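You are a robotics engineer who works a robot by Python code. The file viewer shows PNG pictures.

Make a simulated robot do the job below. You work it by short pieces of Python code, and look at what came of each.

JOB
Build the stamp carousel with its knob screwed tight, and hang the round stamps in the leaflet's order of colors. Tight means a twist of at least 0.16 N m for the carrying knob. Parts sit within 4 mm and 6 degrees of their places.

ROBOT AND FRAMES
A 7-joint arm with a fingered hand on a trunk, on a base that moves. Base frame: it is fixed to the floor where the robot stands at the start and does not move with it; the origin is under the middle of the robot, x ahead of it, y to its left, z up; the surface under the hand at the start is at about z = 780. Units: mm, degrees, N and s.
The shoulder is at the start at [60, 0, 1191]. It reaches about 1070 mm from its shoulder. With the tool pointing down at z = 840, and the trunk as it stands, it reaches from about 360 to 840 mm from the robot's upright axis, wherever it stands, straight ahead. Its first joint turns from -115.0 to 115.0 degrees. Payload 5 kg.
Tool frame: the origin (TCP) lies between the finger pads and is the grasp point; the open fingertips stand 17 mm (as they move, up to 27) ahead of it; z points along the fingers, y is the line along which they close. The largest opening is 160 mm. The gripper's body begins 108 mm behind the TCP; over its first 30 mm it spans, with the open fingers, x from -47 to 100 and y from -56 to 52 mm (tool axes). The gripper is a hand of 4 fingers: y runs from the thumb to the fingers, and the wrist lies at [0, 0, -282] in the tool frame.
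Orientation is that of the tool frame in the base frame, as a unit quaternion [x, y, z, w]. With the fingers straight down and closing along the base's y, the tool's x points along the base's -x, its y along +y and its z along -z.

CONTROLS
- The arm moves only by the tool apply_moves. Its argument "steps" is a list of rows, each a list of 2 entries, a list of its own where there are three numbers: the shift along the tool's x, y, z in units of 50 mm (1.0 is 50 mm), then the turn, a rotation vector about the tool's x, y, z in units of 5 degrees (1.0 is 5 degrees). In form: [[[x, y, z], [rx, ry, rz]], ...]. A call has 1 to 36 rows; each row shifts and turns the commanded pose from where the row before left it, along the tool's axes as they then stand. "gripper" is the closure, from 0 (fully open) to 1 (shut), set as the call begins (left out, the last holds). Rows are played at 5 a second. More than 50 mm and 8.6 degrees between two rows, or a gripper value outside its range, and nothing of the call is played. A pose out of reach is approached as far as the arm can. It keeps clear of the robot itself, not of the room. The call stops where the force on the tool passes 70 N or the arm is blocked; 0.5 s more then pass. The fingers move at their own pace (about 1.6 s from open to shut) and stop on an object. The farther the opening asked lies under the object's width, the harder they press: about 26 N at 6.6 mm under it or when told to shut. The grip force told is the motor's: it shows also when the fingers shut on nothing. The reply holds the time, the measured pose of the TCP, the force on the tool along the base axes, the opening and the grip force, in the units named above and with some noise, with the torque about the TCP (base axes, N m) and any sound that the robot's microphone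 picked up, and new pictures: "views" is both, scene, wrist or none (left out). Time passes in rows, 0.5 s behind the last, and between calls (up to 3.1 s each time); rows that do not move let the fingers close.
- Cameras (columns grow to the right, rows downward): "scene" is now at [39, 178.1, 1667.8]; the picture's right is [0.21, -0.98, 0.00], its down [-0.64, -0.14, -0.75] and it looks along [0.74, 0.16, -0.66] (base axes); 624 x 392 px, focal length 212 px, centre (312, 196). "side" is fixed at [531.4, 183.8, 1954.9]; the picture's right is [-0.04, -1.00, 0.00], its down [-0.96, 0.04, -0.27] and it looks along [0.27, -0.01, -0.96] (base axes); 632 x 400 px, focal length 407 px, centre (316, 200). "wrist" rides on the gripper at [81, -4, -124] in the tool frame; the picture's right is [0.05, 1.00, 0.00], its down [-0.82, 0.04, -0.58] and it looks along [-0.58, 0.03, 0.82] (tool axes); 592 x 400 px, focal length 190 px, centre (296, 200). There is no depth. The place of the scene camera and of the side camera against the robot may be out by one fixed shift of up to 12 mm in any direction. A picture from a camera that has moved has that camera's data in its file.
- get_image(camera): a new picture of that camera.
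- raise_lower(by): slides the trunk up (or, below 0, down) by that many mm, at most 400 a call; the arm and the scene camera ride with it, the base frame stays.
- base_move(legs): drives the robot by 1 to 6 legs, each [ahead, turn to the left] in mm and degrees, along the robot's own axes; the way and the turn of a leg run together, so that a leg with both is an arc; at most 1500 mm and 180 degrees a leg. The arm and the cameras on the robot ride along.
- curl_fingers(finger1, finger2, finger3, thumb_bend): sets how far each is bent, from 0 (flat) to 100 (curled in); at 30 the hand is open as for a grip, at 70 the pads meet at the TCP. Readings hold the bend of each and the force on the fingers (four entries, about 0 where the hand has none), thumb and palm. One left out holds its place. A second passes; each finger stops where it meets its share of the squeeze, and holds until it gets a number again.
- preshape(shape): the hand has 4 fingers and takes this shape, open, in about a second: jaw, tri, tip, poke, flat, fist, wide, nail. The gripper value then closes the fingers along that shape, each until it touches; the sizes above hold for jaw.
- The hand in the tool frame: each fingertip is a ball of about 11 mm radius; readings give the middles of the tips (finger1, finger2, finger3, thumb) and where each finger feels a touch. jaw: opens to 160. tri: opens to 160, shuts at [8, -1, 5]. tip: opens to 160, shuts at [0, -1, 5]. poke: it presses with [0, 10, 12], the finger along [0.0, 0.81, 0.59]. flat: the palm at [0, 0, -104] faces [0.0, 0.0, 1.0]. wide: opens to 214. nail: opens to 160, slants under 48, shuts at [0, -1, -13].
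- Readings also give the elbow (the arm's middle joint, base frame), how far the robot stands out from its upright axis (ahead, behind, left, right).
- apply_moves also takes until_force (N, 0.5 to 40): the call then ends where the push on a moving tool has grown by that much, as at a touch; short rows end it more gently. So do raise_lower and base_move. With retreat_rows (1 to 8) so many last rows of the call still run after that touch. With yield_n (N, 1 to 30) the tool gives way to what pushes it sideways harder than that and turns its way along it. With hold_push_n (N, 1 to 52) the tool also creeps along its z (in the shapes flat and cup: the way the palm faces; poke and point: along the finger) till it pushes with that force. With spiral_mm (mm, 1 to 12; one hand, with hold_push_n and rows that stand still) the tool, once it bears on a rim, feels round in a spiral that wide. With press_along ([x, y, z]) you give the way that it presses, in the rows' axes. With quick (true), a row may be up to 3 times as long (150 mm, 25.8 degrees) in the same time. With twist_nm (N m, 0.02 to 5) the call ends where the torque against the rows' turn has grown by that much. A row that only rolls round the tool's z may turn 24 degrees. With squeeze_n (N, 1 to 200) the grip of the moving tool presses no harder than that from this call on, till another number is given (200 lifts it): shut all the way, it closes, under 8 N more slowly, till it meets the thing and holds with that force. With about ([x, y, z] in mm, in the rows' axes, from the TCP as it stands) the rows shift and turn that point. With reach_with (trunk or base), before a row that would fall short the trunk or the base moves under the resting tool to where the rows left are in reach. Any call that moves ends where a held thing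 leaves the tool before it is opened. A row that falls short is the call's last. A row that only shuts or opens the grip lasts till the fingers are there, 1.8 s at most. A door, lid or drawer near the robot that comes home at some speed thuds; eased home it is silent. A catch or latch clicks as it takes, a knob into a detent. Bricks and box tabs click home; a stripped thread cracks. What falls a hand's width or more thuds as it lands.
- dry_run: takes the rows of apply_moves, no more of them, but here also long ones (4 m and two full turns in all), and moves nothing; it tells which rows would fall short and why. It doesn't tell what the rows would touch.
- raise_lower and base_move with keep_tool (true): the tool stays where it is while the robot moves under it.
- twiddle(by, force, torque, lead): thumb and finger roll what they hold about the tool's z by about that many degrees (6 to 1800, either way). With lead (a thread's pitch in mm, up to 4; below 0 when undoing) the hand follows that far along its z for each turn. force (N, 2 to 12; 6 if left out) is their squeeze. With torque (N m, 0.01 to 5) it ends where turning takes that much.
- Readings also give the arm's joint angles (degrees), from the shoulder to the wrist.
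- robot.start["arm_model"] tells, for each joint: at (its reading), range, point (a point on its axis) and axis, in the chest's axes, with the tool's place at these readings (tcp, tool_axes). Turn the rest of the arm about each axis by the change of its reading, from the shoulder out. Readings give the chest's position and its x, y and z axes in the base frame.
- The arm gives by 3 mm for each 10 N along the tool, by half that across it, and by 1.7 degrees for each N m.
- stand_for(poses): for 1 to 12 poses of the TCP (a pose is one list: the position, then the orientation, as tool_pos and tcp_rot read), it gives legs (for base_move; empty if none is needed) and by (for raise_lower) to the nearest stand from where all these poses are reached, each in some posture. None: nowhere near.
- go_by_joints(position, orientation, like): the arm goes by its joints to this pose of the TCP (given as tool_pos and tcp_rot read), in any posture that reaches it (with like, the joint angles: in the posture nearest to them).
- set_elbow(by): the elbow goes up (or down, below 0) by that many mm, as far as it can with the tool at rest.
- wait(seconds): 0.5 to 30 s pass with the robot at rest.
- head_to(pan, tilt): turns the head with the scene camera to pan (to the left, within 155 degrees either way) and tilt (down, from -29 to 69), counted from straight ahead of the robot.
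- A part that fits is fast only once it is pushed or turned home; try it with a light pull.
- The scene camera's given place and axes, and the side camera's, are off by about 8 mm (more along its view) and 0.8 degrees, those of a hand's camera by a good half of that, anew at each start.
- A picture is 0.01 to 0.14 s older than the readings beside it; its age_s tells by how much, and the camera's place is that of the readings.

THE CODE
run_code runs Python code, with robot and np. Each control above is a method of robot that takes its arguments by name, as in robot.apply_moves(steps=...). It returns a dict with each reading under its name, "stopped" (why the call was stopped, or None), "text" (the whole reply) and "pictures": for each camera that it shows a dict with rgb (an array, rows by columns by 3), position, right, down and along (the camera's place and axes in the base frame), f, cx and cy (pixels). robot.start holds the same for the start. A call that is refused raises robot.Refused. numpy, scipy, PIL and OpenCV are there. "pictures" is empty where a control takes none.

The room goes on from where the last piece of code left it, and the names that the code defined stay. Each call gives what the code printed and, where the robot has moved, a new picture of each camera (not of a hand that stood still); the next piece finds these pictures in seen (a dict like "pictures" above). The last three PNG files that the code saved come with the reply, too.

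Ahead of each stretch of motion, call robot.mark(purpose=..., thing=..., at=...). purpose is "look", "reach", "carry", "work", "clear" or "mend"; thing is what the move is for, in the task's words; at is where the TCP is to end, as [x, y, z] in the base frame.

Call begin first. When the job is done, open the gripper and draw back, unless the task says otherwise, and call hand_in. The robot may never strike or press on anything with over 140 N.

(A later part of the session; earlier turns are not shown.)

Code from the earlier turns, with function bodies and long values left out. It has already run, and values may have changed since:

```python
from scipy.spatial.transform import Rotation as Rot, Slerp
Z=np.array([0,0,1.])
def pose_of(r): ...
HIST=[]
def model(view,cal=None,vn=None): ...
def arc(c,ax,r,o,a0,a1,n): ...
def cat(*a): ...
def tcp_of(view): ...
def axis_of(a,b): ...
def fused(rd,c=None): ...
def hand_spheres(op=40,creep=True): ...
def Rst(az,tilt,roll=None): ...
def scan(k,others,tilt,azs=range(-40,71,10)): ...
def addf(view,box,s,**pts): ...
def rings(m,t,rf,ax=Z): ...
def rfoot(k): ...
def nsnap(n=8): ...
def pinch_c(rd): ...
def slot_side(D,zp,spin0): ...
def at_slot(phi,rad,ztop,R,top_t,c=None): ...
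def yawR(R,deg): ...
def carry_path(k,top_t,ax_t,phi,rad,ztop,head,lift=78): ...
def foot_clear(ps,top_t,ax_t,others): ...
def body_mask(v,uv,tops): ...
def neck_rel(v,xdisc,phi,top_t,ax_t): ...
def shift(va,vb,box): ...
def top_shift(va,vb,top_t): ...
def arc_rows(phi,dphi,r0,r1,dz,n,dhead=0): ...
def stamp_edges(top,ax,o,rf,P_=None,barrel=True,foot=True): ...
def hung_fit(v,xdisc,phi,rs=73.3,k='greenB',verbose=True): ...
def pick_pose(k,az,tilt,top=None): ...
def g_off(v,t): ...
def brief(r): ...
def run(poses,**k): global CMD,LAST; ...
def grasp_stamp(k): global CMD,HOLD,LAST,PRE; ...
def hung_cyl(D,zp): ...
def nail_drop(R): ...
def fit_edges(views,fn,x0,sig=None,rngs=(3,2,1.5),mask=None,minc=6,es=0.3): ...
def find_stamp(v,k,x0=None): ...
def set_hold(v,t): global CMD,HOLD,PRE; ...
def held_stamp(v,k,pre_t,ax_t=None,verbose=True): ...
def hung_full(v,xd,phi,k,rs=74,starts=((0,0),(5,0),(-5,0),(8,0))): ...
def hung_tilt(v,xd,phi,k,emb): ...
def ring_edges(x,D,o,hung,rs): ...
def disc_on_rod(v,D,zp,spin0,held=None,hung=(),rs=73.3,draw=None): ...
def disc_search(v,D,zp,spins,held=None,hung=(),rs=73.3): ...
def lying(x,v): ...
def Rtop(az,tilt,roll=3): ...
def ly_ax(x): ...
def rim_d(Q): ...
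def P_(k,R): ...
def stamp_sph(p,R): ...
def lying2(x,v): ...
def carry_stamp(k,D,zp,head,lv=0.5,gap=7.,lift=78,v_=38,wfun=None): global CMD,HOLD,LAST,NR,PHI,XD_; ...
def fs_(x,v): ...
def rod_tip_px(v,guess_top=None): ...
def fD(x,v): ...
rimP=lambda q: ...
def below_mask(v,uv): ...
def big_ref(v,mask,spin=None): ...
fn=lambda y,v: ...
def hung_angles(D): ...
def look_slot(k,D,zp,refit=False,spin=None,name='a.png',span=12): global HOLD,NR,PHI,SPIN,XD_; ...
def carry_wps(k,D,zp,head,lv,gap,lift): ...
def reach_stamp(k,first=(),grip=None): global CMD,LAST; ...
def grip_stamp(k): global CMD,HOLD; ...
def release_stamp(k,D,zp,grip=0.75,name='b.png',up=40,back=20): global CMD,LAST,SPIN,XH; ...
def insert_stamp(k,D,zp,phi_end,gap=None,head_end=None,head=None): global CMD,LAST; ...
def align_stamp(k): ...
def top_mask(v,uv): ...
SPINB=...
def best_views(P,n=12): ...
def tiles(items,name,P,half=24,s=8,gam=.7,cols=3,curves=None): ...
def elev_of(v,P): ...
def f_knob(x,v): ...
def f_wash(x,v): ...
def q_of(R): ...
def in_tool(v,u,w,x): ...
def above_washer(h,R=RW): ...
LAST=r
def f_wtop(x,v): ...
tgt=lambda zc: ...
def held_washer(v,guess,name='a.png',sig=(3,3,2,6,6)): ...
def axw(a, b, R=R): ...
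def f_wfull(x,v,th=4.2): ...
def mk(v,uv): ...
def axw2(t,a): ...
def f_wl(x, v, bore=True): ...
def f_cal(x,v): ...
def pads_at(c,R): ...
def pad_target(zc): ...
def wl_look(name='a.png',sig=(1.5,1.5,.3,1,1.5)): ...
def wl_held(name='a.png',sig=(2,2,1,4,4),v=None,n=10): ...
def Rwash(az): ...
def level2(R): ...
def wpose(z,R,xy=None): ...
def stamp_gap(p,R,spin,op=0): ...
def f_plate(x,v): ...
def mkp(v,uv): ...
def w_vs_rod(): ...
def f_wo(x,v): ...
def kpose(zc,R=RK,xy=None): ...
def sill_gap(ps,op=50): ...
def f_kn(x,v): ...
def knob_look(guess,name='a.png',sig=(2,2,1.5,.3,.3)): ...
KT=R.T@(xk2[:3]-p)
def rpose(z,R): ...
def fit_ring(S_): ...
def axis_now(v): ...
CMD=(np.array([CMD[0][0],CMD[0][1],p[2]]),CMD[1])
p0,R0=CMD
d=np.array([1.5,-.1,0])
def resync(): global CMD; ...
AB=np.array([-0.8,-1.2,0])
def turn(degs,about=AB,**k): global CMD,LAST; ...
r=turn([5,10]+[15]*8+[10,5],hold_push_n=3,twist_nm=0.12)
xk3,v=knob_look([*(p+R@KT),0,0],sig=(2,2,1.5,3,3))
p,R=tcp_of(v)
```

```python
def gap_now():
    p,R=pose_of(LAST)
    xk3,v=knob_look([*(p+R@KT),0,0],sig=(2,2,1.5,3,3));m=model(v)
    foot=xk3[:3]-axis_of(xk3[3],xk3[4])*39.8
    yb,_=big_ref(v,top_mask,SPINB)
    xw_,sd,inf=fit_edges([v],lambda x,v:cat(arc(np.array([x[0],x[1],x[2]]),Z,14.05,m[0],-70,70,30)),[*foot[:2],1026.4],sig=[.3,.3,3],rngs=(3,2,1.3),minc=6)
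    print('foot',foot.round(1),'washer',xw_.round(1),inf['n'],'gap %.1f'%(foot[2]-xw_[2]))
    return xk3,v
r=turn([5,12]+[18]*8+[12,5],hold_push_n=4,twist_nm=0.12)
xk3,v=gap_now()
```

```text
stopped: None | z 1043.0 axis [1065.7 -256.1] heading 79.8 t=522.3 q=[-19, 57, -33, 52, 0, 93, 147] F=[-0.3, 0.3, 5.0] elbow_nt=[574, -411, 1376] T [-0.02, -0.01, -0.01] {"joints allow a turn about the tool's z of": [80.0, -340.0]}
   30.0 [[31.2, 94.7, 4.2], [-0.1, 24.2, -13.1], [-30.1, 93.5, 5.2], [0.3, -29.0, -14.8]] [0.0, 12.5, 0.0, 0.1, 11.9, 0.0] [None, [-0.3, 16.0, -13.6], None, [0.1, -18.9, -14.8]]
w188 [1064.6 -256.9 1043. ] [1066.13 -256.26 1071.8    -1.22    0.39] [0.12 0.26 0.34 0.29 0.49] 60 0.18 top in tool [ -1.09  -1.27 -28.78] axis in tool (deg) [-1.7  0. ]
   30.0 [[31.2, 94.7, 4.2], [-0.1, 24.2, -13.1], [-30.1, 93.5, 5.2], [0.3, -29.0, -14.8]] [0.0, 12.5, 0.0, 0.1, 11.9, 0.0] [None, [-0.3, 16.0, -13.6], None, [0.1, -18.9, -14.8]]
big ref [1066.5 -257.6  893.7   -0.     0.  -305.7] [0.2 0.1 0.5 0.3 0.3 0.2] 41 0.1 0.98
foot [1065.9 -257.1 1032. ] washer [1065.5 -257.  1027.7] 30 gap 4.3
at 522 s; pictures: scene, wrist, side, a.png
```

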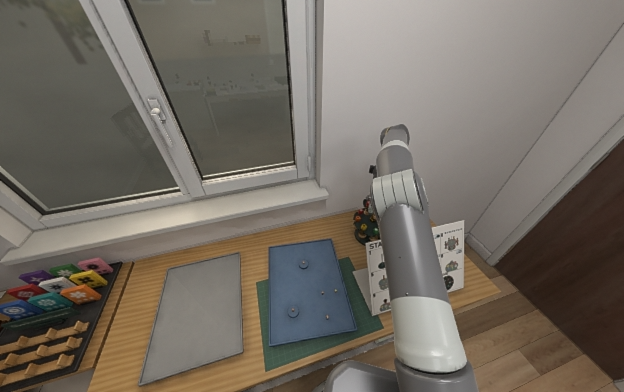

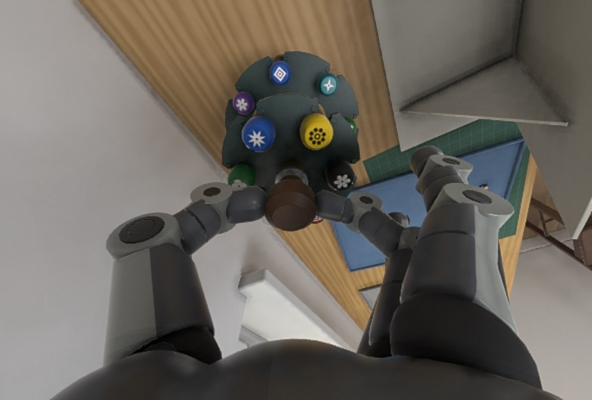

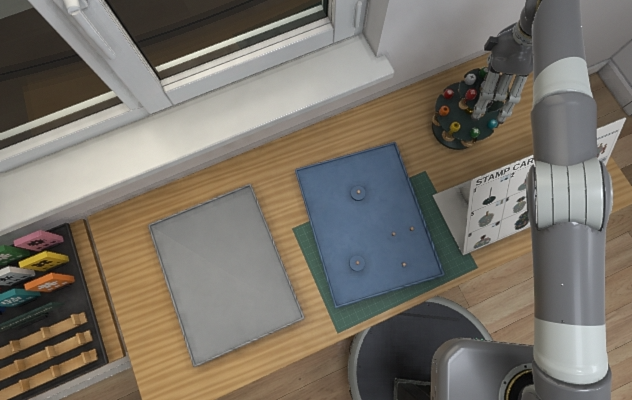

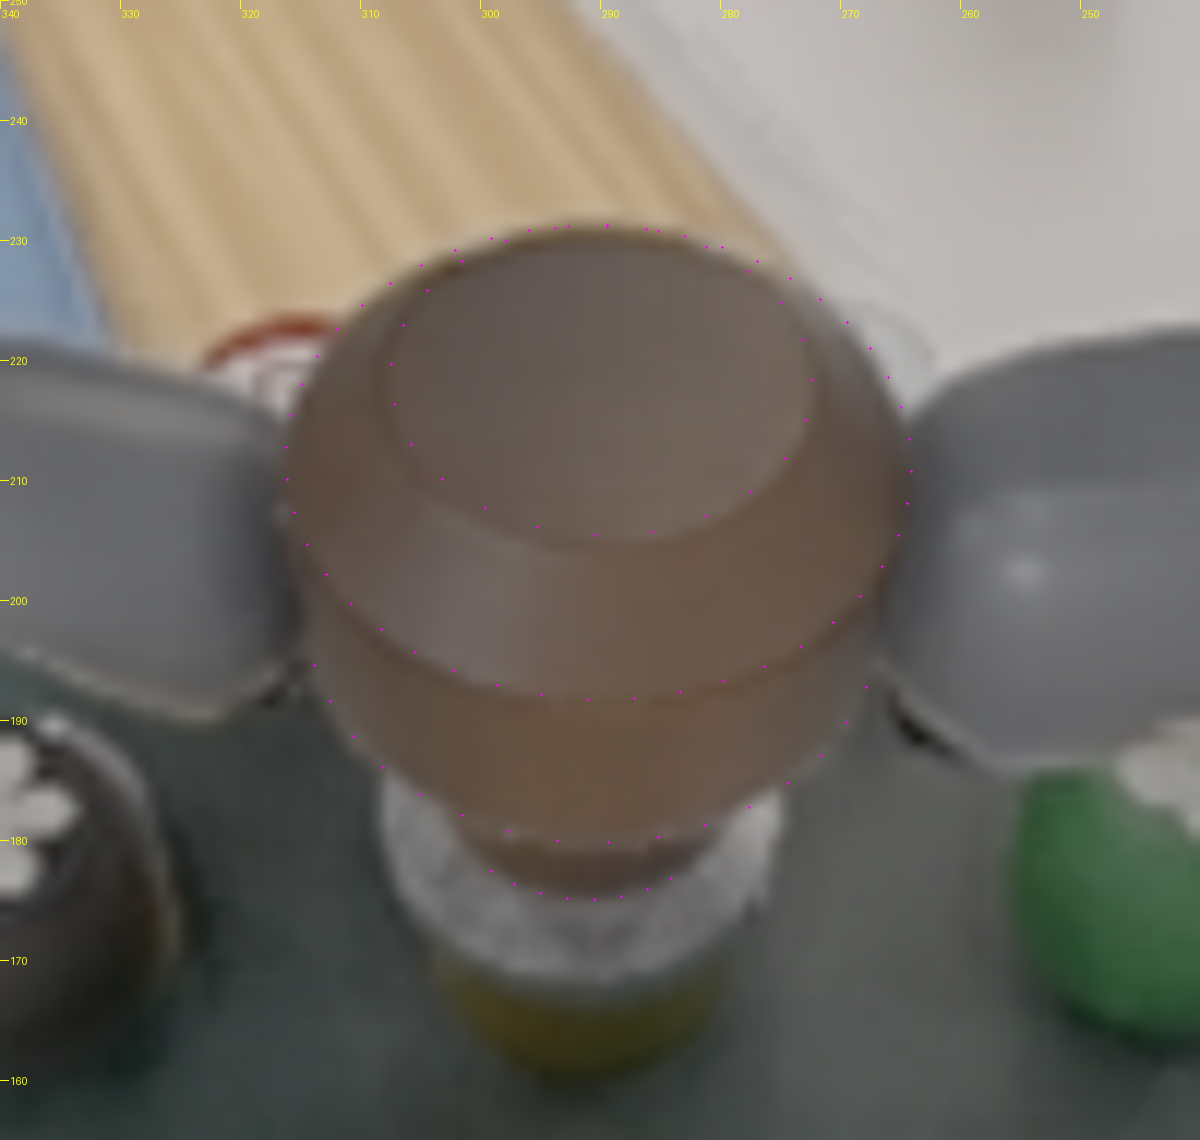

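```python
r=robot.twiddle(by=540,force=8,torque=0.1,lead=1.5);LAST=r;HIST.append({a:b for a,b in r.items() if a!='pictures'});print(r['text'])
CMD=fused(r)
xk3,v=gap_now()
```

```text
time_s: 563.1
tool_pos: [1065.7, -255.9, 1039.9]
tcp_rot: [-0.642, 0.767, -0.004, 0.002]
ft_force: [0.5, 0.4, 0.6]
mean force: [0.45, -0.03, 0.22]
torque: [-0.03, 0.02, 0.03]
gripper_width: 41.4
gripper_force: 0.0
shape: nail
bend: [2.0, 64.0, 3.0, 50.0]
finger forces: [0.1, 0.1, 0.0, 0.1, 0.0, 0.0]
fingertips: [[29.6, 124.1, -14.0], [-0.2, 30.9, -11.6], [-30.2, 121.6, -12.7], [-0.5, -33.4, -14.5]]
joint angles: [-31.3, 70.6, -74.2, 53.2, 30.6, 108.2, 128.5]
elbow: [693.7, -108.3, 1308.4]
trunk travel left (down, up): [-799.0, 191.0]
robot x, y, heading: [281.5, -214.8, -7.8]
stands out: [875.0, 302.0, 345.0, 345.0]
chest position: [282.4, -211.7, 1189.1]
chest axes: [[0.9904, -0.1383, -0.0001], [0.1383, 0.9904, -0.0001], [0.0001, 0.0001, 1.0]]
head pan, tilt: [12.3, 41.0]
fingers rolled: 540.0
strokes: 4
w189 [1065.3 -256.5 1040.2] [1065.99 -255.92 1068.96   -0.98    1.03] [0.11 0.23 0.31 0.29 0.47] 76 0.2 top in tool [ -0.61  -0.9  -28.73] axis in tool (deg) [-1.  -1.4]
   41.4 [[29.6, 124.1, -14.0], [-0.2, 30.9, -11.6], [-30.2, 121.6, -12.7], [-0.5, -33.4, -14.5]] [0.1, 0.1, 0.0, 0.1, 0.0, 0.0] None
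big ref [1065.8 -257.6  893.7   -0.    -0.  -304.1] [0.2 0.1 0.5 0.3 0.3 0.3] 35 0.19 0.94
foot [1065.3 -256.6 1029.2] washer [1065.4 -256.6 1026.5] 24 gap 2.7
at 563 s; pictures: scene, wrist, side, a.png
```

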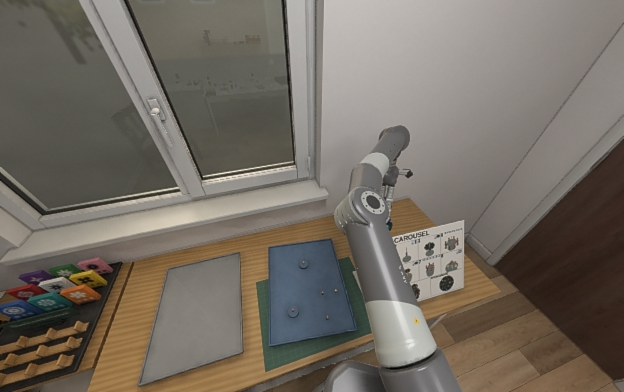

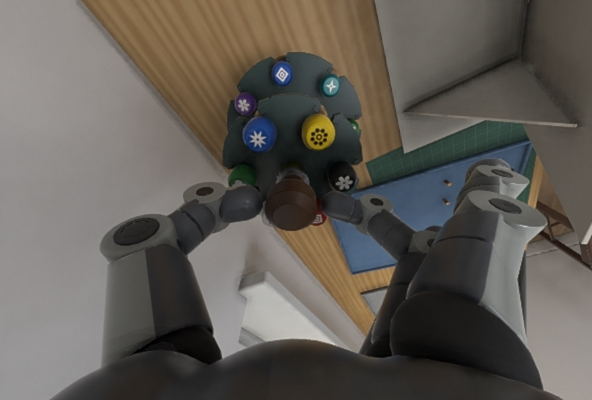

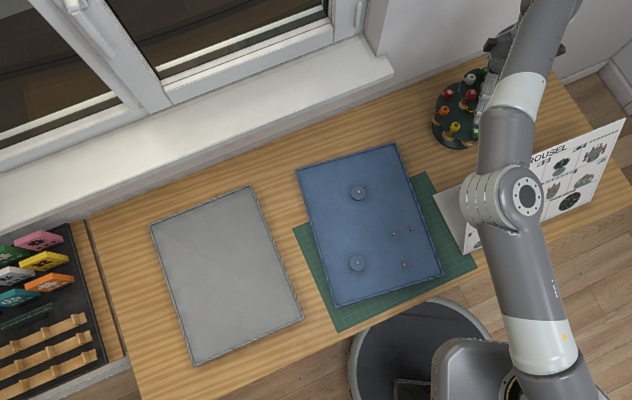

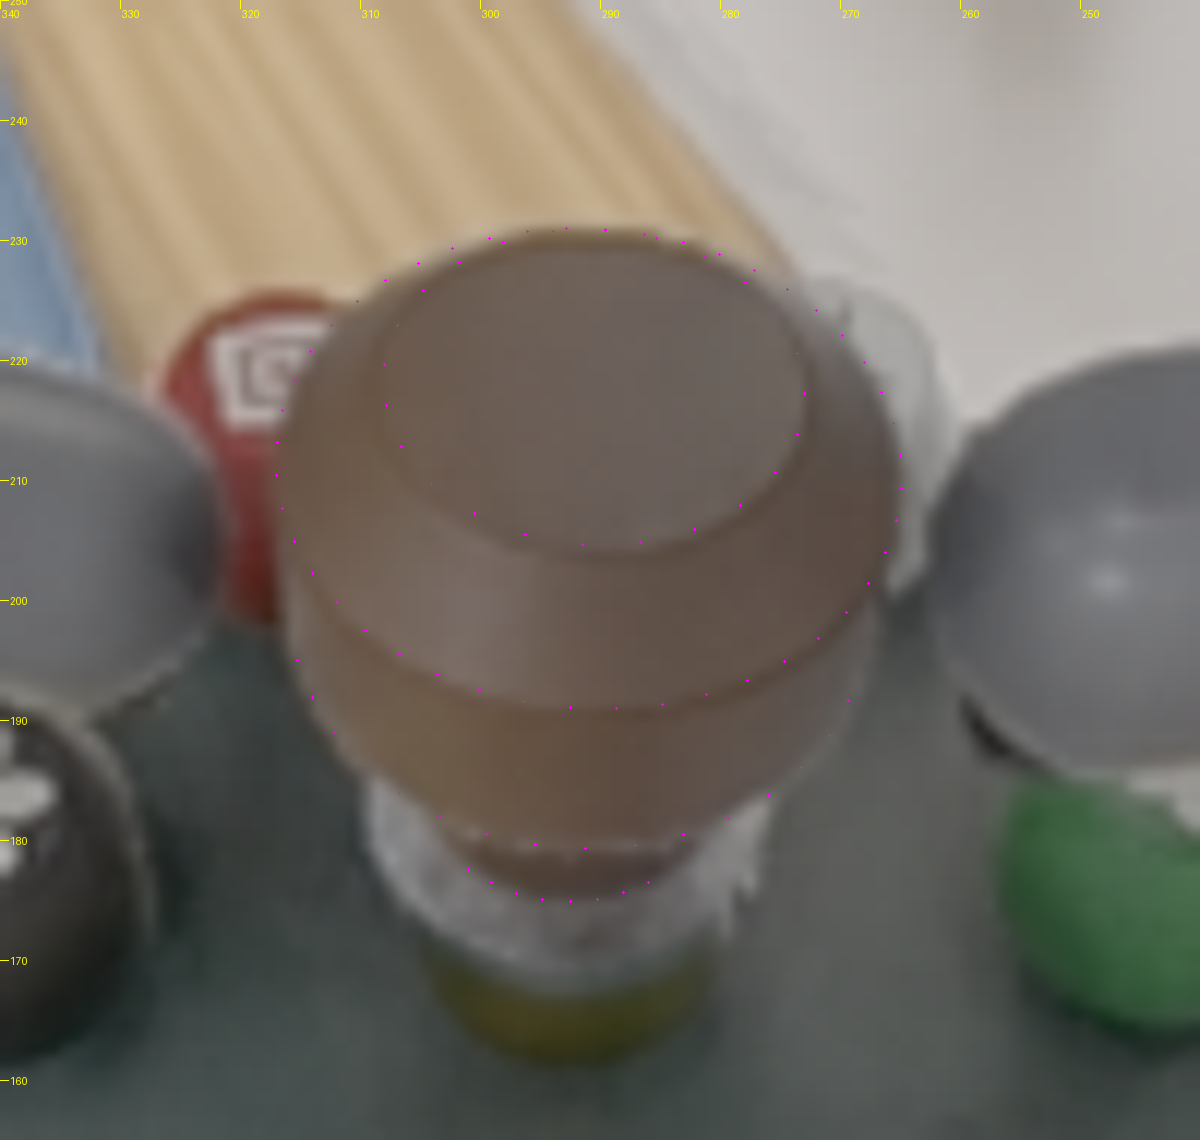

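```python
p,R=tcp_of(v);AB=np.array([-0.7,-1.0,0])
def recentre(xk3,v,dz=0):
    p,R=tcp_of(v);c=xk3[:3]-axis_of(xk3[3],xk3[4])*14;t=R.T@(c-p);return R@np.array([t[0]+.3,t[1]+.8,0])+Z*dz,t
print(recentre(xk3,v))
print(robot.dry_run(steps=[[[0,0,0],[0,0,-4.5]]]*12)['text'])
r=turn([-8,-16]+[-22]*10+[-16,-8],gripper=0.715)
xk3,v=gap_now();print(recentre(xk3,v))
```

```text
(array([-0.225,  0.094, -0.002]), array([ -0.353,  -0.562, -14.736]))
every row is in reach
fingertips at the last pose, as now bent (base frame): [[1057.0, -128.0, 1055.0], [1070.0, -225.0, 1053.0], [1116.0, -141.0, 1053.0], [1059.0, -289.0, 1055.0]]
stopped: None | z 1040.6 axis [1065.6 -255.2] heading -11.9 t=566.3 q=[-12, 53, -14, 53, -14, 88, -112] F=[0.5, 0.0, -0.4] elbow_nt=[553, -436, 1390] T [-0.01, 0.0, 0.0] {"joints allow a turn about the tool's z of": [340.0, -70.0]}
   47.5 [[29.6, 124.1, -14.0], [0.6, 32.9, -12.2], [-29.4, 121.3, -13.0], [0.5, -35.4, -14.1]] [0.0, 0.0, 0.0, 0.0, 0.0, 0.0] None
w190 [1064.9 -254.4 1040.9] [1065.5  -256.01 1070.13   -0.23    1.2 ] [0.23 0.11 0.3  0.46 0.3 ] 77 0.19 top in tool [ -1.34  -1.45 -29.23] axis in tool (deg) [-1.9  0.5]
   47.5 [[29.6, 124.1, -14.0], [0.6, 32.9, -12.2], [-29.4, 121.3, -13.0], [0.5, -35.4, -14.1]] [0.0, 0.0, 0.0, 0.0, 0.0, 0.0] None
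big ref [1064.6 -255.8  893.8   -0.1    0.  -306.5] [0.1 0.2 0.5 0.3 0.3 0.4] 36 0.2 1.0
foot [1064.7 -256.2 1030.3] washer [1064.7 -255.8 1026.4] 30 gap 3.9
(array([ 0.413, -0.868,  0.008]), array([ -0.883,  -1.564, -15.241]))
at 566 s; pictures: scene, wrist, side, a.png
```

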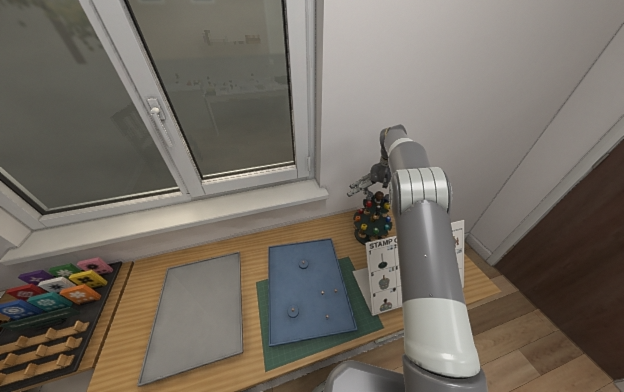

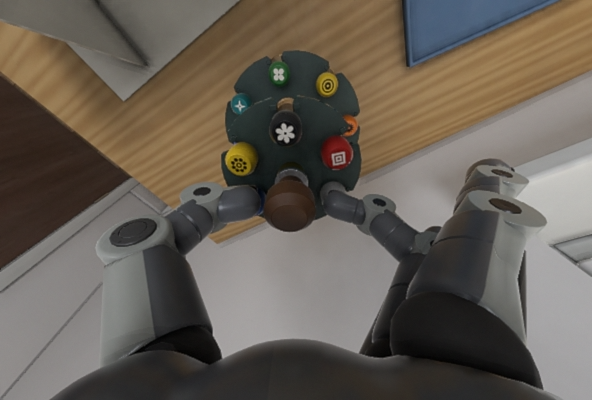

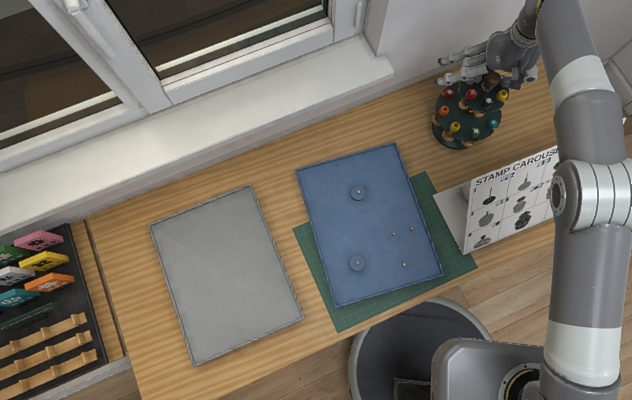

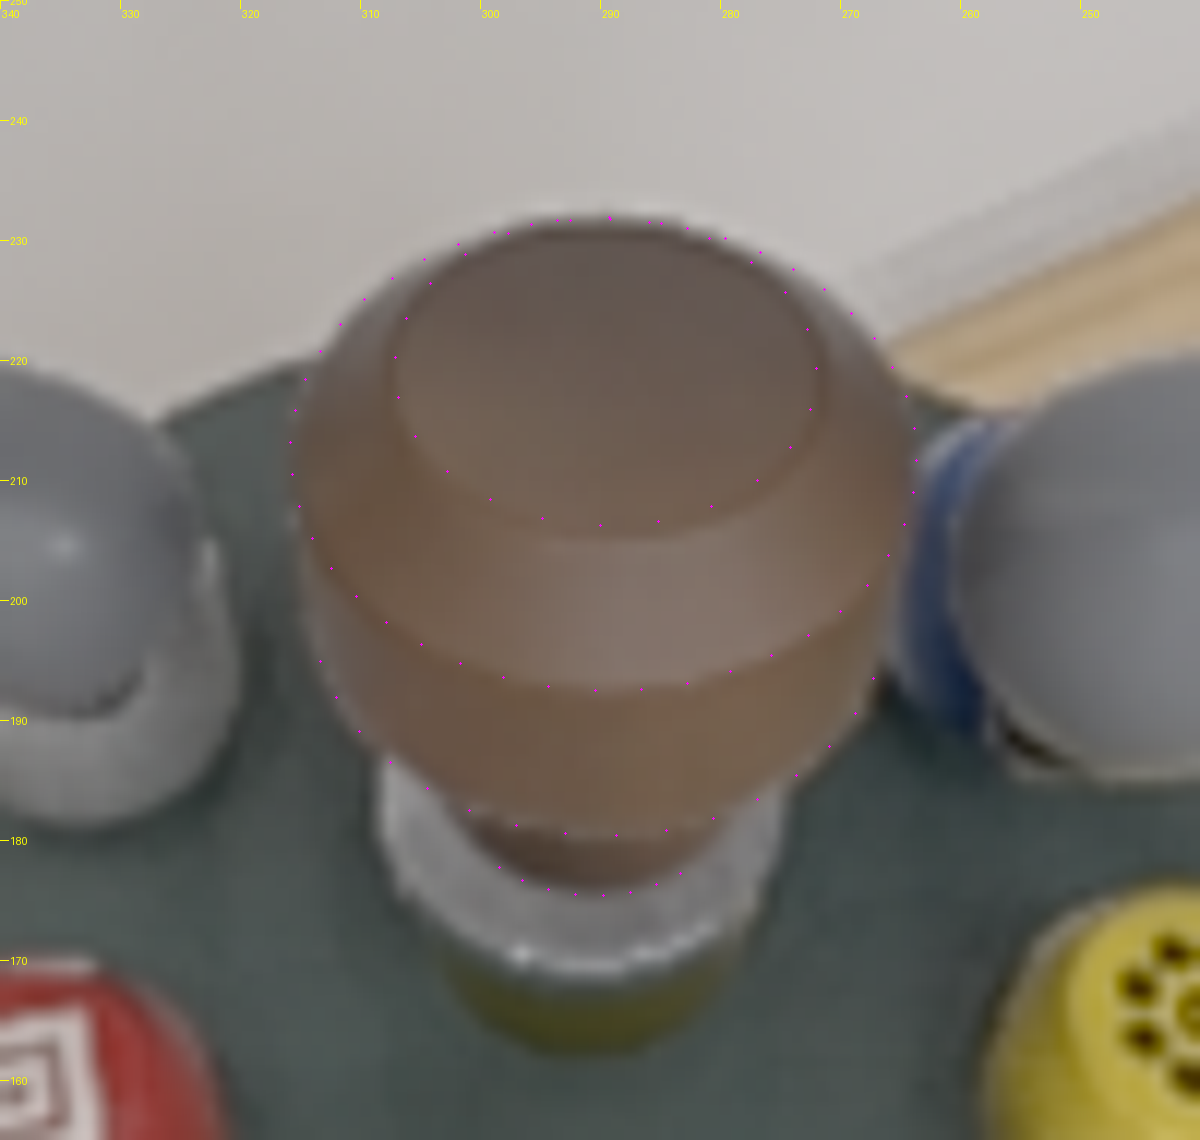

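```python
d,_=recentre(xk3,v,1.5);p0,R0=CMD
r=run([(p0+d,R0)]*5,gripper=0.87,squeeze_n=12);print(LAST['finger forces'])
assert LAST['finger forces'][1]>6
r=turn([6,14]+[20]*12+[14,6],hold_push_n=1.5,twist_nm=0.1)
xk3,v=gap_now();print(recentre(xk3,v))
```

```text
err [-0.8 -0.5 -1.3] 0.3 t=567.7 q=[-12, 53, -15, 53, -14, 88, -112] F=[-0.3, -0.4, 0.1] elbow_nt=[552, -441, 1386]
[0.1, 9.2, 0.0, 0.0, 9.7, 0.0]
stopped: None | z 1039.9 axis [1066.2 -256.9] heading 67.6 t=572.2 q=[-30, 68, -69, 53, 27, 106, 143] F=[1.3, 0.8, 1.3] elbow_nt=[602, -359, 1318] T [-0.01, 0.08, 0.04] {"joints allow a turn about the tool's z of": [60.0, -350.0]}
   31.0 [[30.5, 96.5, 3.6], [-0.3, 24.6, -12.8], [-29.9, 103.2, 2.2], [0.7, -28.0, -14.0]] [0.0, 9.7, 0.0, 0.0, 11.7, 0.0] [None, [-0.7, 16.9, -12.8], None, [1.2, -18.4, -14.3]]
w191 [1065.  -257.4 1039.7] [1065.98 -255.83 1068.03   -0.83    0.78] [0.15 0.24 0.34 0.31 0.47] 65 0.17 top in tool [ -1.72  -0.51 -28.33] axis in tool (deg) [-0.8 -0.9]
   31.0 [[30.5, 96.5, 3.6], [-0.3, 24.6, -12.8], [-29.9, 103.2, 2.2], [0.7, -28.0, -14.0]] [0.0, 9.7, 0.0, 0.0, 11.7, 0.0] [None, [-0.7, 16.9, -12.8], None, [1.2, -18.4, -14.3]]
big ref [1065.5 -257.2  893.6   -0.    -0.  -306.8] [0.2 0.1 0.5 0.3 0.3 0.2] 40 0.16 0.95
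foot [1065.4 -256.4 1028.2] washer [1065.4 -256.3 1026.9] 27 gap 1.3
(array([ 0.001,  1.317, -0.009]), array([ -1.518,  -0.3  , -14.336]))
at 572 s; pictures: scene, wrist, side, a.png
```

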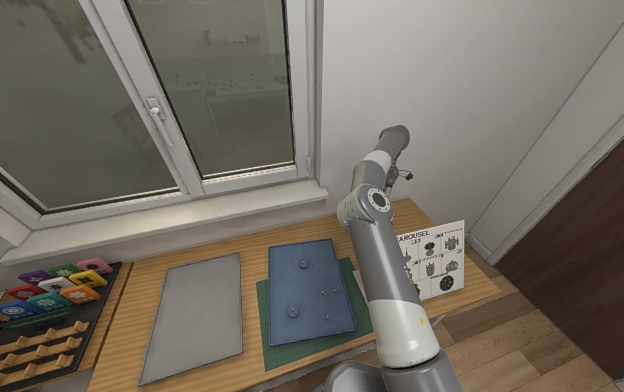

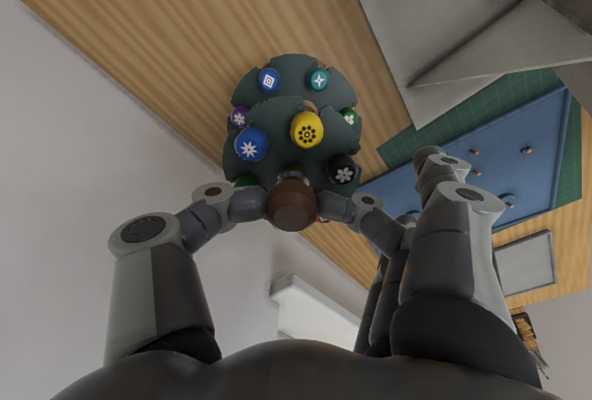

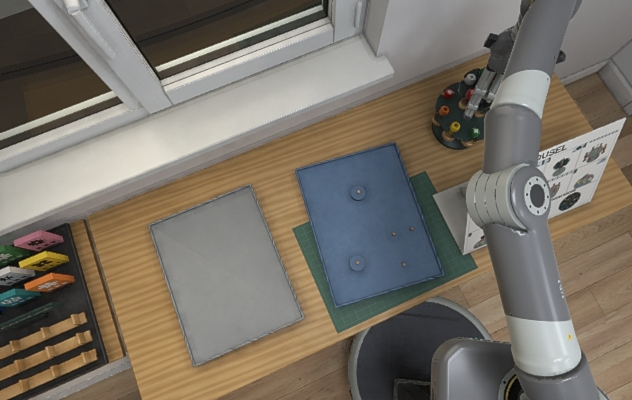

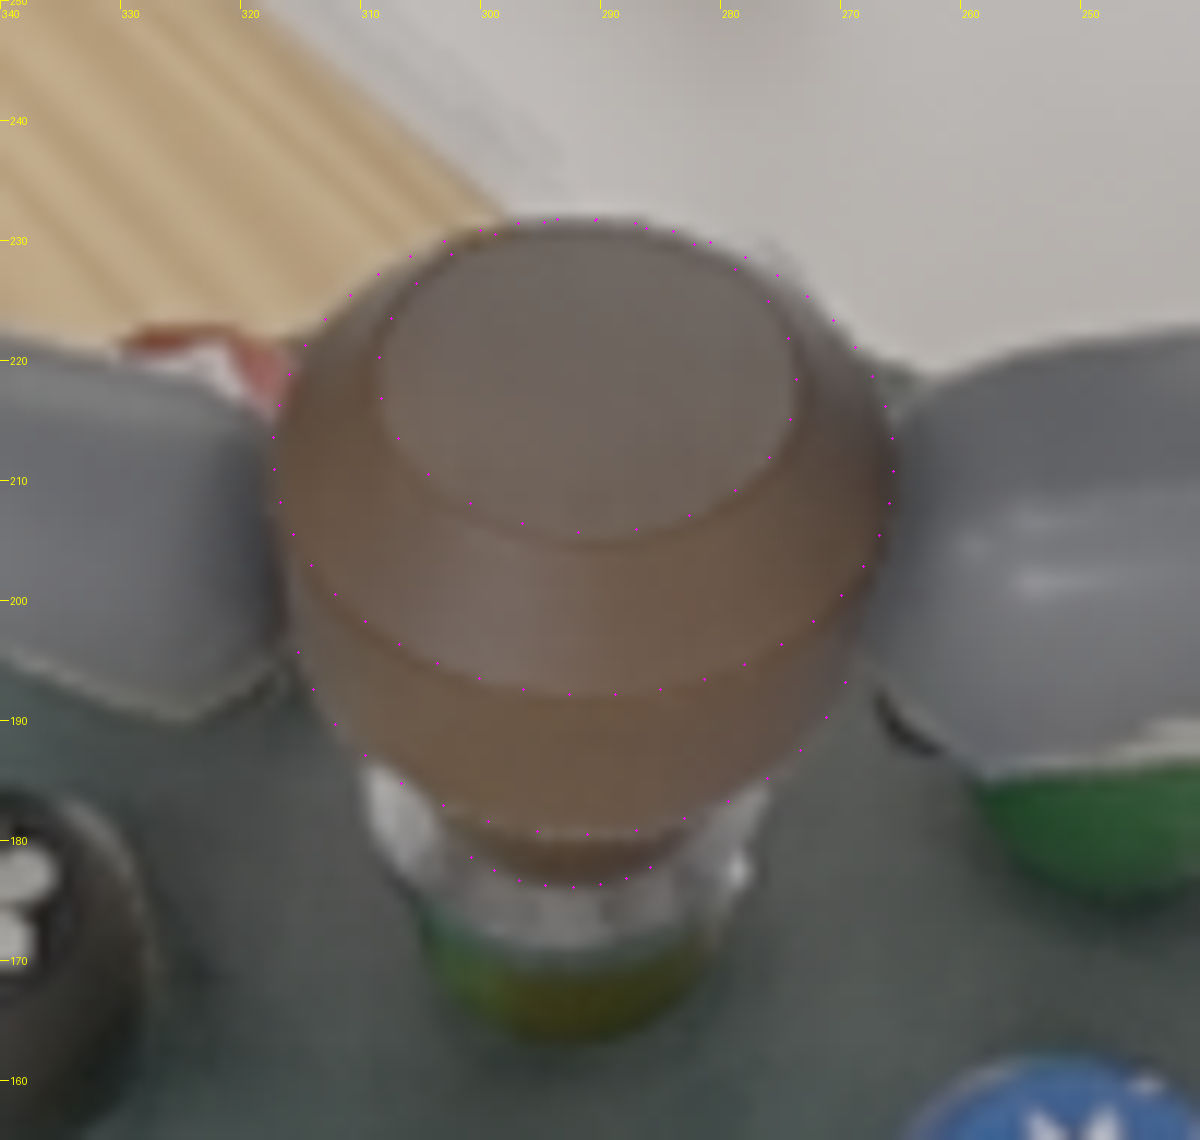

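```python
def regrip(back,squeeze):
    global CMD
    # open first, then wind back round the knob
    n=int((back-48)//22);rest=back-48-22*n
    r=turn([0,0,-8,-16]+[-22]*n+([-rest] if rest>1 else [])+[-16,-8],gripper=0.715)
    xk3,v=gap_now();p,R=tcp_of(v);d,t=recentre(xk3,v);d=d+Z*(-13.5-t[2]);print('recentre',d,t)
    p0,R0=CMD
    r=run([(p0+d,R0)]*5,gripper=0.9,squeeze_n=squeeze);print(LAST['finger forces'],LAST['torque'])
    assert LAST['finger forces'][1]>6
regrip(290,16)
r=turn([5,10]+[12]*22+[8,4],hold_push_n=1.5,twist_nm=0.1)
xk3,v=gap_now();print(recentre(xk3,v))
```

```text
stopped: None | z 1039.9 axis [1066.3 -257.5] heading -1.9 t=576.9 q=[-8, 53, -6, 54, -21, 87, -118] F=[0.1, -0.1, 0.1] elbow_nt=[547, -454, 1393] T [-0.03, 0.01, 0.03] {"joints allow a turn about the tool's z of": [350.0, -60.0]}
   46.5 [[30.1, 123.4, -14.1], [0.3, 33.1, -10.4], [-30.1, 124.6, -15.2], [0.0, -36.4, -13.5]] [0.0, 0.1, 0.0, 0.0, 0.0, 0.0] None
w192 [1065.2 -256.3 1040.2] [1066.38 -257.1  1069.04   -0.28    1.31] [0.24 0.11 0.31 0.48 0.29] 76 0.21 top in tool [ -1.6   -0.91 -28.79] axis in tool (deg) [-2. -0.]
   46.5 [[30.1, 123.4, -14.1], [0.3, 33.1, -10.4], [-30.1, 124.6, -15.2], [0.0, -36.4, -13.5]] [0.0, 0.1, 0.0, 0.0, 0.0, 0.0] None
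big ref [1065.3 -257.1  893.9    0.     0.1 -306.6] [0.1 0.2 0.5 0.3 0.3 0.2] 40 0.24 0.97
foot [1065.5 -257.3 1029.3] washer [1065.5 -256.8 1026.6] 29 gap 2.6
recentre [ 0.806 -0.125  1.313] [ -1.109  -0.897 -14.803]
 err [-1.1  0.4 -1.8] 0.2 t=578.4 q=[-8, 53, -6, 53, -21, 87, -118] F=[-2.2, -0.3, 0.1] elbow_nt=[547, -454, 1392]
[0.0, 13.0, 0.1, 0.0, 13.0, 0.0] [0.0, -0.02, 0.01]
stopped: stopped in row 26: the torque grew by the amount asked; the commanded pose is now the measured one | z 1038.4 axis [1066.3 -256.6] heading 70.0 t=584.2 q=[-29, 66, -62, 53, 23, 102, 144] F=[0.1, -0.8, -0.4] elbow_nt=[600, -364, 1332] T [0.02, 0.05, 0.02] {"joints allow a turn about the tool's z of": [70.0, -350.0], 'stopped in row 26': 'the torque grew by the amount asked; the commanded pose is now the measured one'}
   29.9 [[30.1, 95.2, 4.3], [-0.4, 24.5, -12.5], [-30.3, 95.3, 3.8], [-0.4, -27.8, -14.0]] [0.0, 15.1, 0.0, 0.0, 14.6, 0.1] [None, [-0.9, 16.1, -11.6], None, [0.9, -19.7, -14.3]]
w193 [1065.  -257.3 1038. ] [1066.13 -256.09 1067.3    -1.1     0.58] [0.14 0.25 0.34 0.3  0.47] 66 0.2 top in tool [ -1.55  -0.87 -29.33] axis in tool (deg) [-1.3 -0.7]
   29.9 [[30.1, 95.2, 4.3], [-0.4, 24.5, -12.5], [-30.3, 95.3, 3.8], [-0.4, -27.8, -14.0]] [0.0, 15.1, 0.0, 0.0, 14.6, 0.1] [None, [-0.9, 16.1, -11.6], None, [0.9, -19.7, -14.3]]
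big ref [1065.7 -257.5  893.8   -0.2    0.  -306.6] [0.2 0.1 0.5 0.3 0.3 0.2] 42 0.19 0.88
foot [1065.7 -256.9 1027.5] washer [1065.6 -256.8 1027.6] 28 gap -0.1
(array([0.229, 0.908, 0.   ]), array([ -1.232,  -0.705, -15.335]))
at 584 s; pictures: scene, wrist, side, a.png
```

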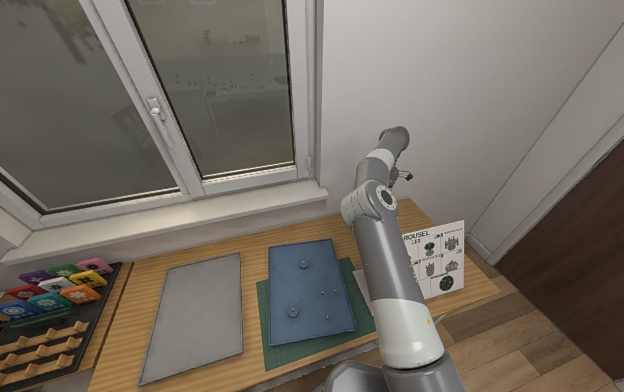

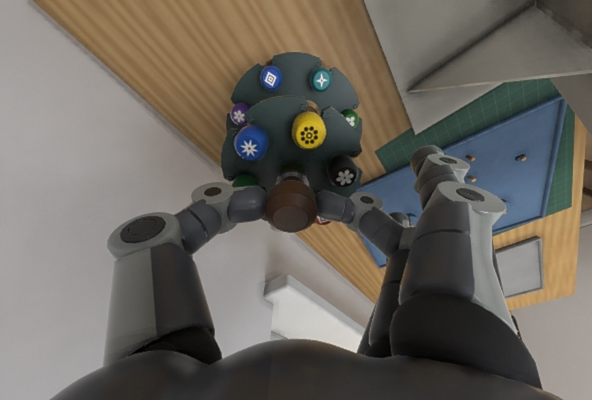

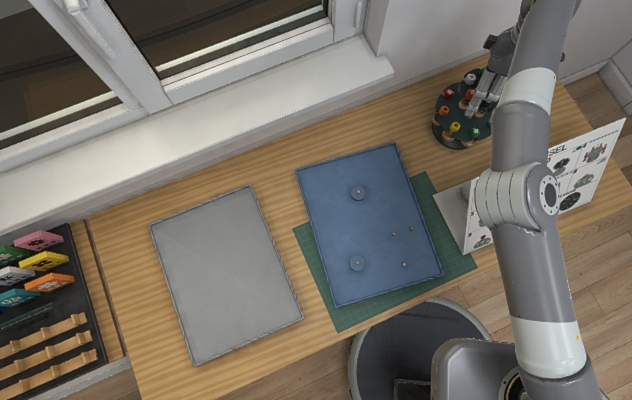

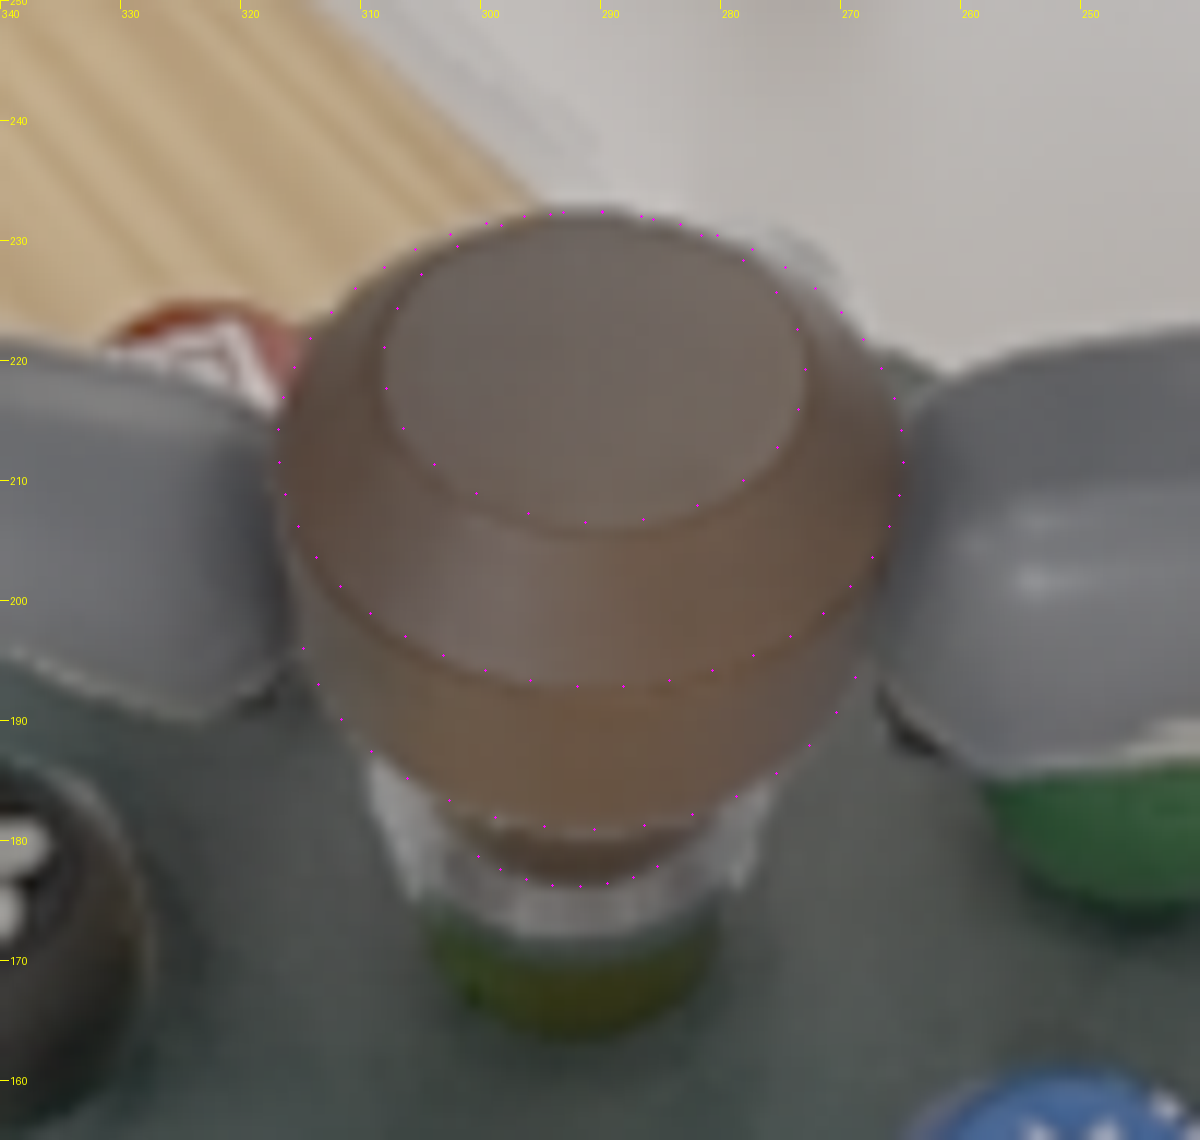

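```python
AB=np.array([-1.0,-0.8,0])
r=turn([1.5]*24,twist_nm=0.22)
print(r['text'])
xk3,v=gap_now()
```

```text
stopped: stopped in row 4: the torque grew by the amount asked; the commanded pose is now the measured one | z 1038.1 axis [1066.1 -256.9] heading 67.8 t=585.3 q=[-29, 66, -63, 53, 23, 102, 146] F=[-0.8, -0.2, 0.2] elbow_nt=[597, -366, 1331] T [0.03, 0.04, 0.11] {"joints allow a turn about the tool's z of": [60.0, -350.0], 'stopped in row 4': 'the torque grew by the amount asked; the commanded pose is now the measured one'}
   29.9 [[30.1, 95.2, 4.3], [-0.4, 24.5, -12.5], [-30.3, 95.3, 3.8], [-0.4, -27.8, -14.0]] [0.0, 15.7, 0.0, 0.0, 15.3, 0.0] [None, [-0.4, 16.4, -12.3], None, [1.0, -19.2, -13.0]]
time_s: 585.3
tool_pos: [1063.9, -256.7, 1038.7]
tcp_rot: [-0.558, 0.83, -0.003, 0.001]
ft_force: [-0.8, -0.2, 0.2]
torque: [0.03, 0.04, 0.11]
gripper_width: 29.9
gripper_force: 16.5
shape: nail
bend: [26.0, 69.0, 27.0, 52.0]
finger forces: [0.0, 15.7, 0.0, 0.0, 15.3, 0.0]
fingertips: [[30.1, 95.2, 4.3], [-0.4, 24.5, -12.5], [-30.3, 95.3, 3.8], [-0.4, -27.8, -14.0]]
touch: [-, [-0.4, 16.4, -12.3], -, [1.0, -19.2, -13.0]]
joint angles: [-29.1, 66.0, -62.9, 53.0, 22.9, 102.1, 146.1]
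elbow: [689.6, -124.0, 1331.2]
joints allow a turn about the tool's z of: [60.0, -350.0]
trunk travel left (down, up): [-799.0, 191.0]
robot x, y, heading: [281.5, -214.8, -7.9]
stands out: [874.0, 302.0, 345.0, 345.0]
chest position: [284.0, -212.6, 1189.8]
chest axes: [[0.9904, -0.1383, 0.0], [0.1383, 0.9904, -0.0001], [0.0, 0.0001, 1.0]]
head pan, tilt: [12.3, 41.0]
stopped in row 4: the torque grew by the amount asked; the commanded pose is now the measured one
w194 [1064.6 -257.2 1038.1] [1065.72 -256.14 1067.49   -1.13    0.56] [0.14 0.25 0.35 0.3  0.47] 64 0.18 top in tool [ -1.44  -0.84 -29.38] axis in tool (deg) [-1.2 -0.5]
   29.9 [[30.1, 95.2, 4.3], [-0.4, 24.5, -12.5], [-30.3, 95.3, 3.8], [-0.4, -27.8, -14.0]] [0.0, 15.7, 0.0, 0.0, 15.3, 0.0] [None, [-0.4, 16.4, -12.3], None, [1.0, -19.2, -13.0]]
big ref [1065.1 -257.8  893.7   -0.1   -0.  -306.1] [0.2 0.1 0.5 0.3 0.3 0.2] 45 0.13 0.96
foot [1065.3 -256.9 1027.7] washer [1065.1 -256.8 1027.7] 27 gap 0.0
at 585 s; pictures: scene, wrist, side, a.png
```

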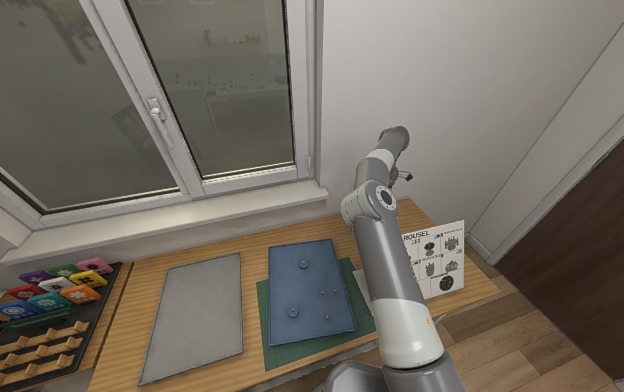

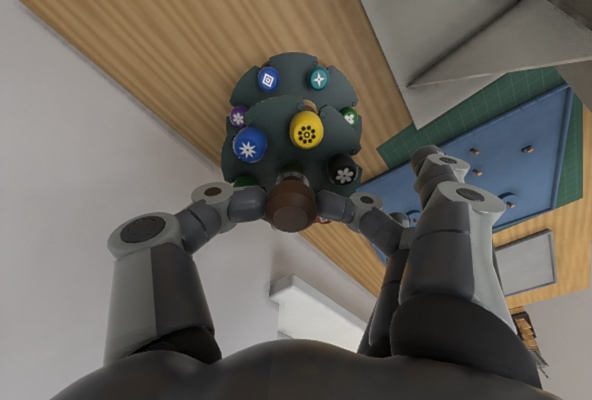

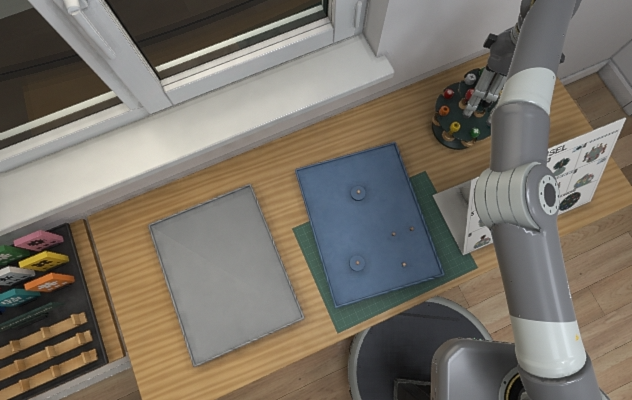

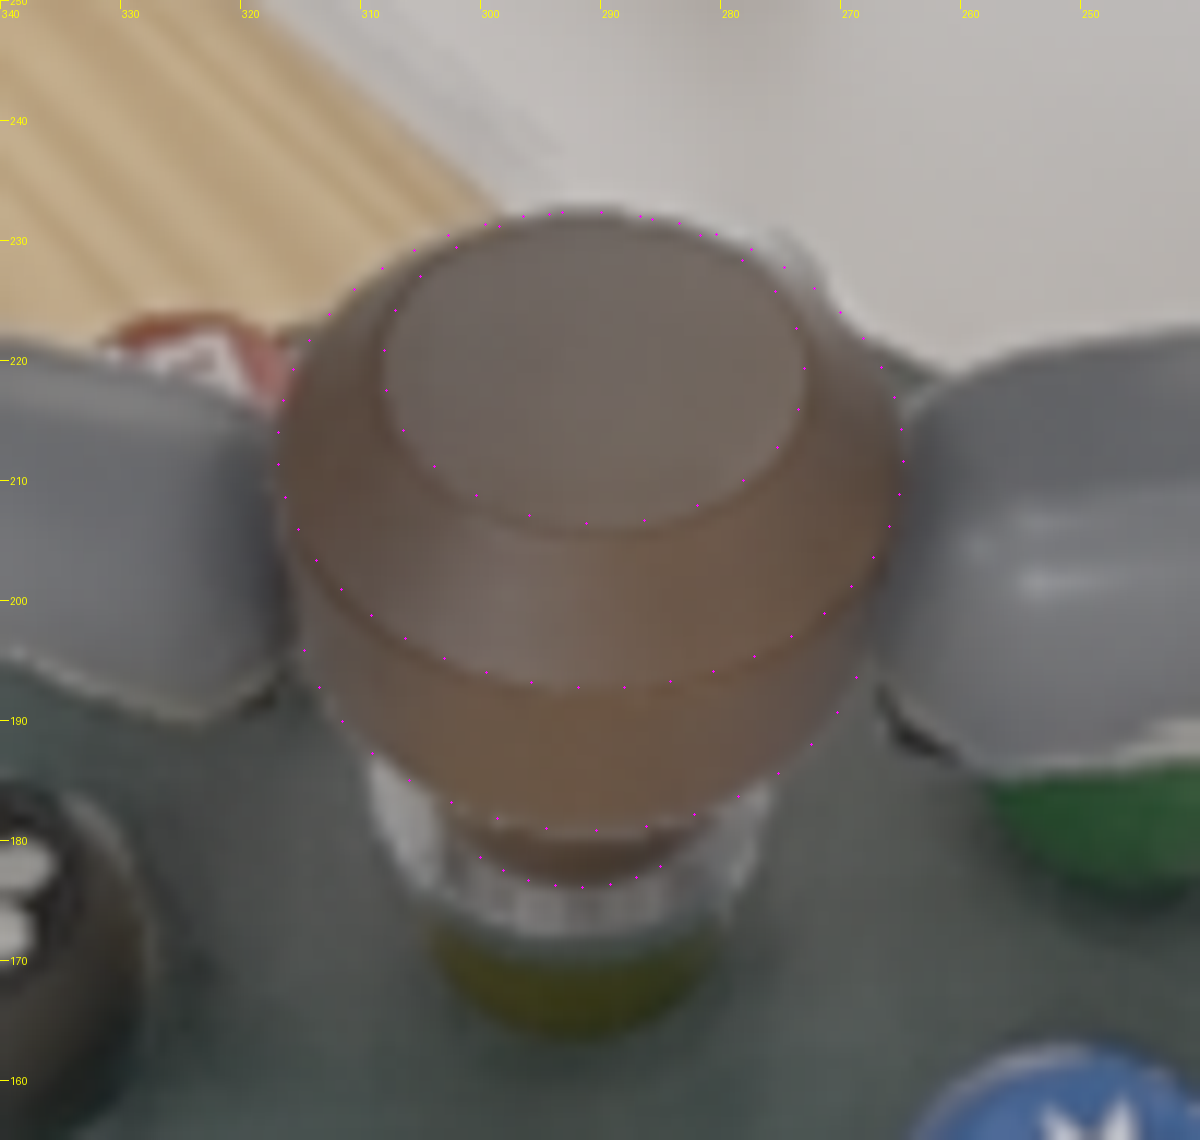

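```python
r=turn([.4,.4,0],twist_nm=0.18)
print(r['text'][:260])
```

```text
stopped: None | z 1038.3 axis [1066.3 -256.5] heading 66.8 t=586.1 q=[-29, 66, -63, 53, 23, 102, 147] F=[0.2, -0.9, 0.4] elbow_nt=[599, -364, 1329] T [-0.04, 0.01, 0.21] {"joints allow a turn about the tool's z of": [60.0, -350.0]}
   30.0 [[30.1, 95.2, 4.3], [0.1, 25.0, -12.0], [-30.3, 95.3, 3.8], [-0.4, -27.8, -14.0]] [0.0, 16.3, 0.1, 0.1, 15.8, 0.0] [None, [-0.5, 17.0, -12.4], None, [0.6, -19.0, -14.1]]
time_s: 586.1
tool_pos: [1063.9, -256.7, 1038.7]
tcp_rot: [-0.55, 0.835, -0.002, 0.001]
ft_force: [0.2, -0.9, 0.4]
torque: [-0.04, 0.01, 0.21]
gripper_width: 30.0
gripper_force: 15.7
shape: nail
bend: [26.0, 69.0, 27.0, 52.0]
finger forces: [0.0, 16.3, 0.1, 0.
at 586 s; pictures: scene, wrist, side
```

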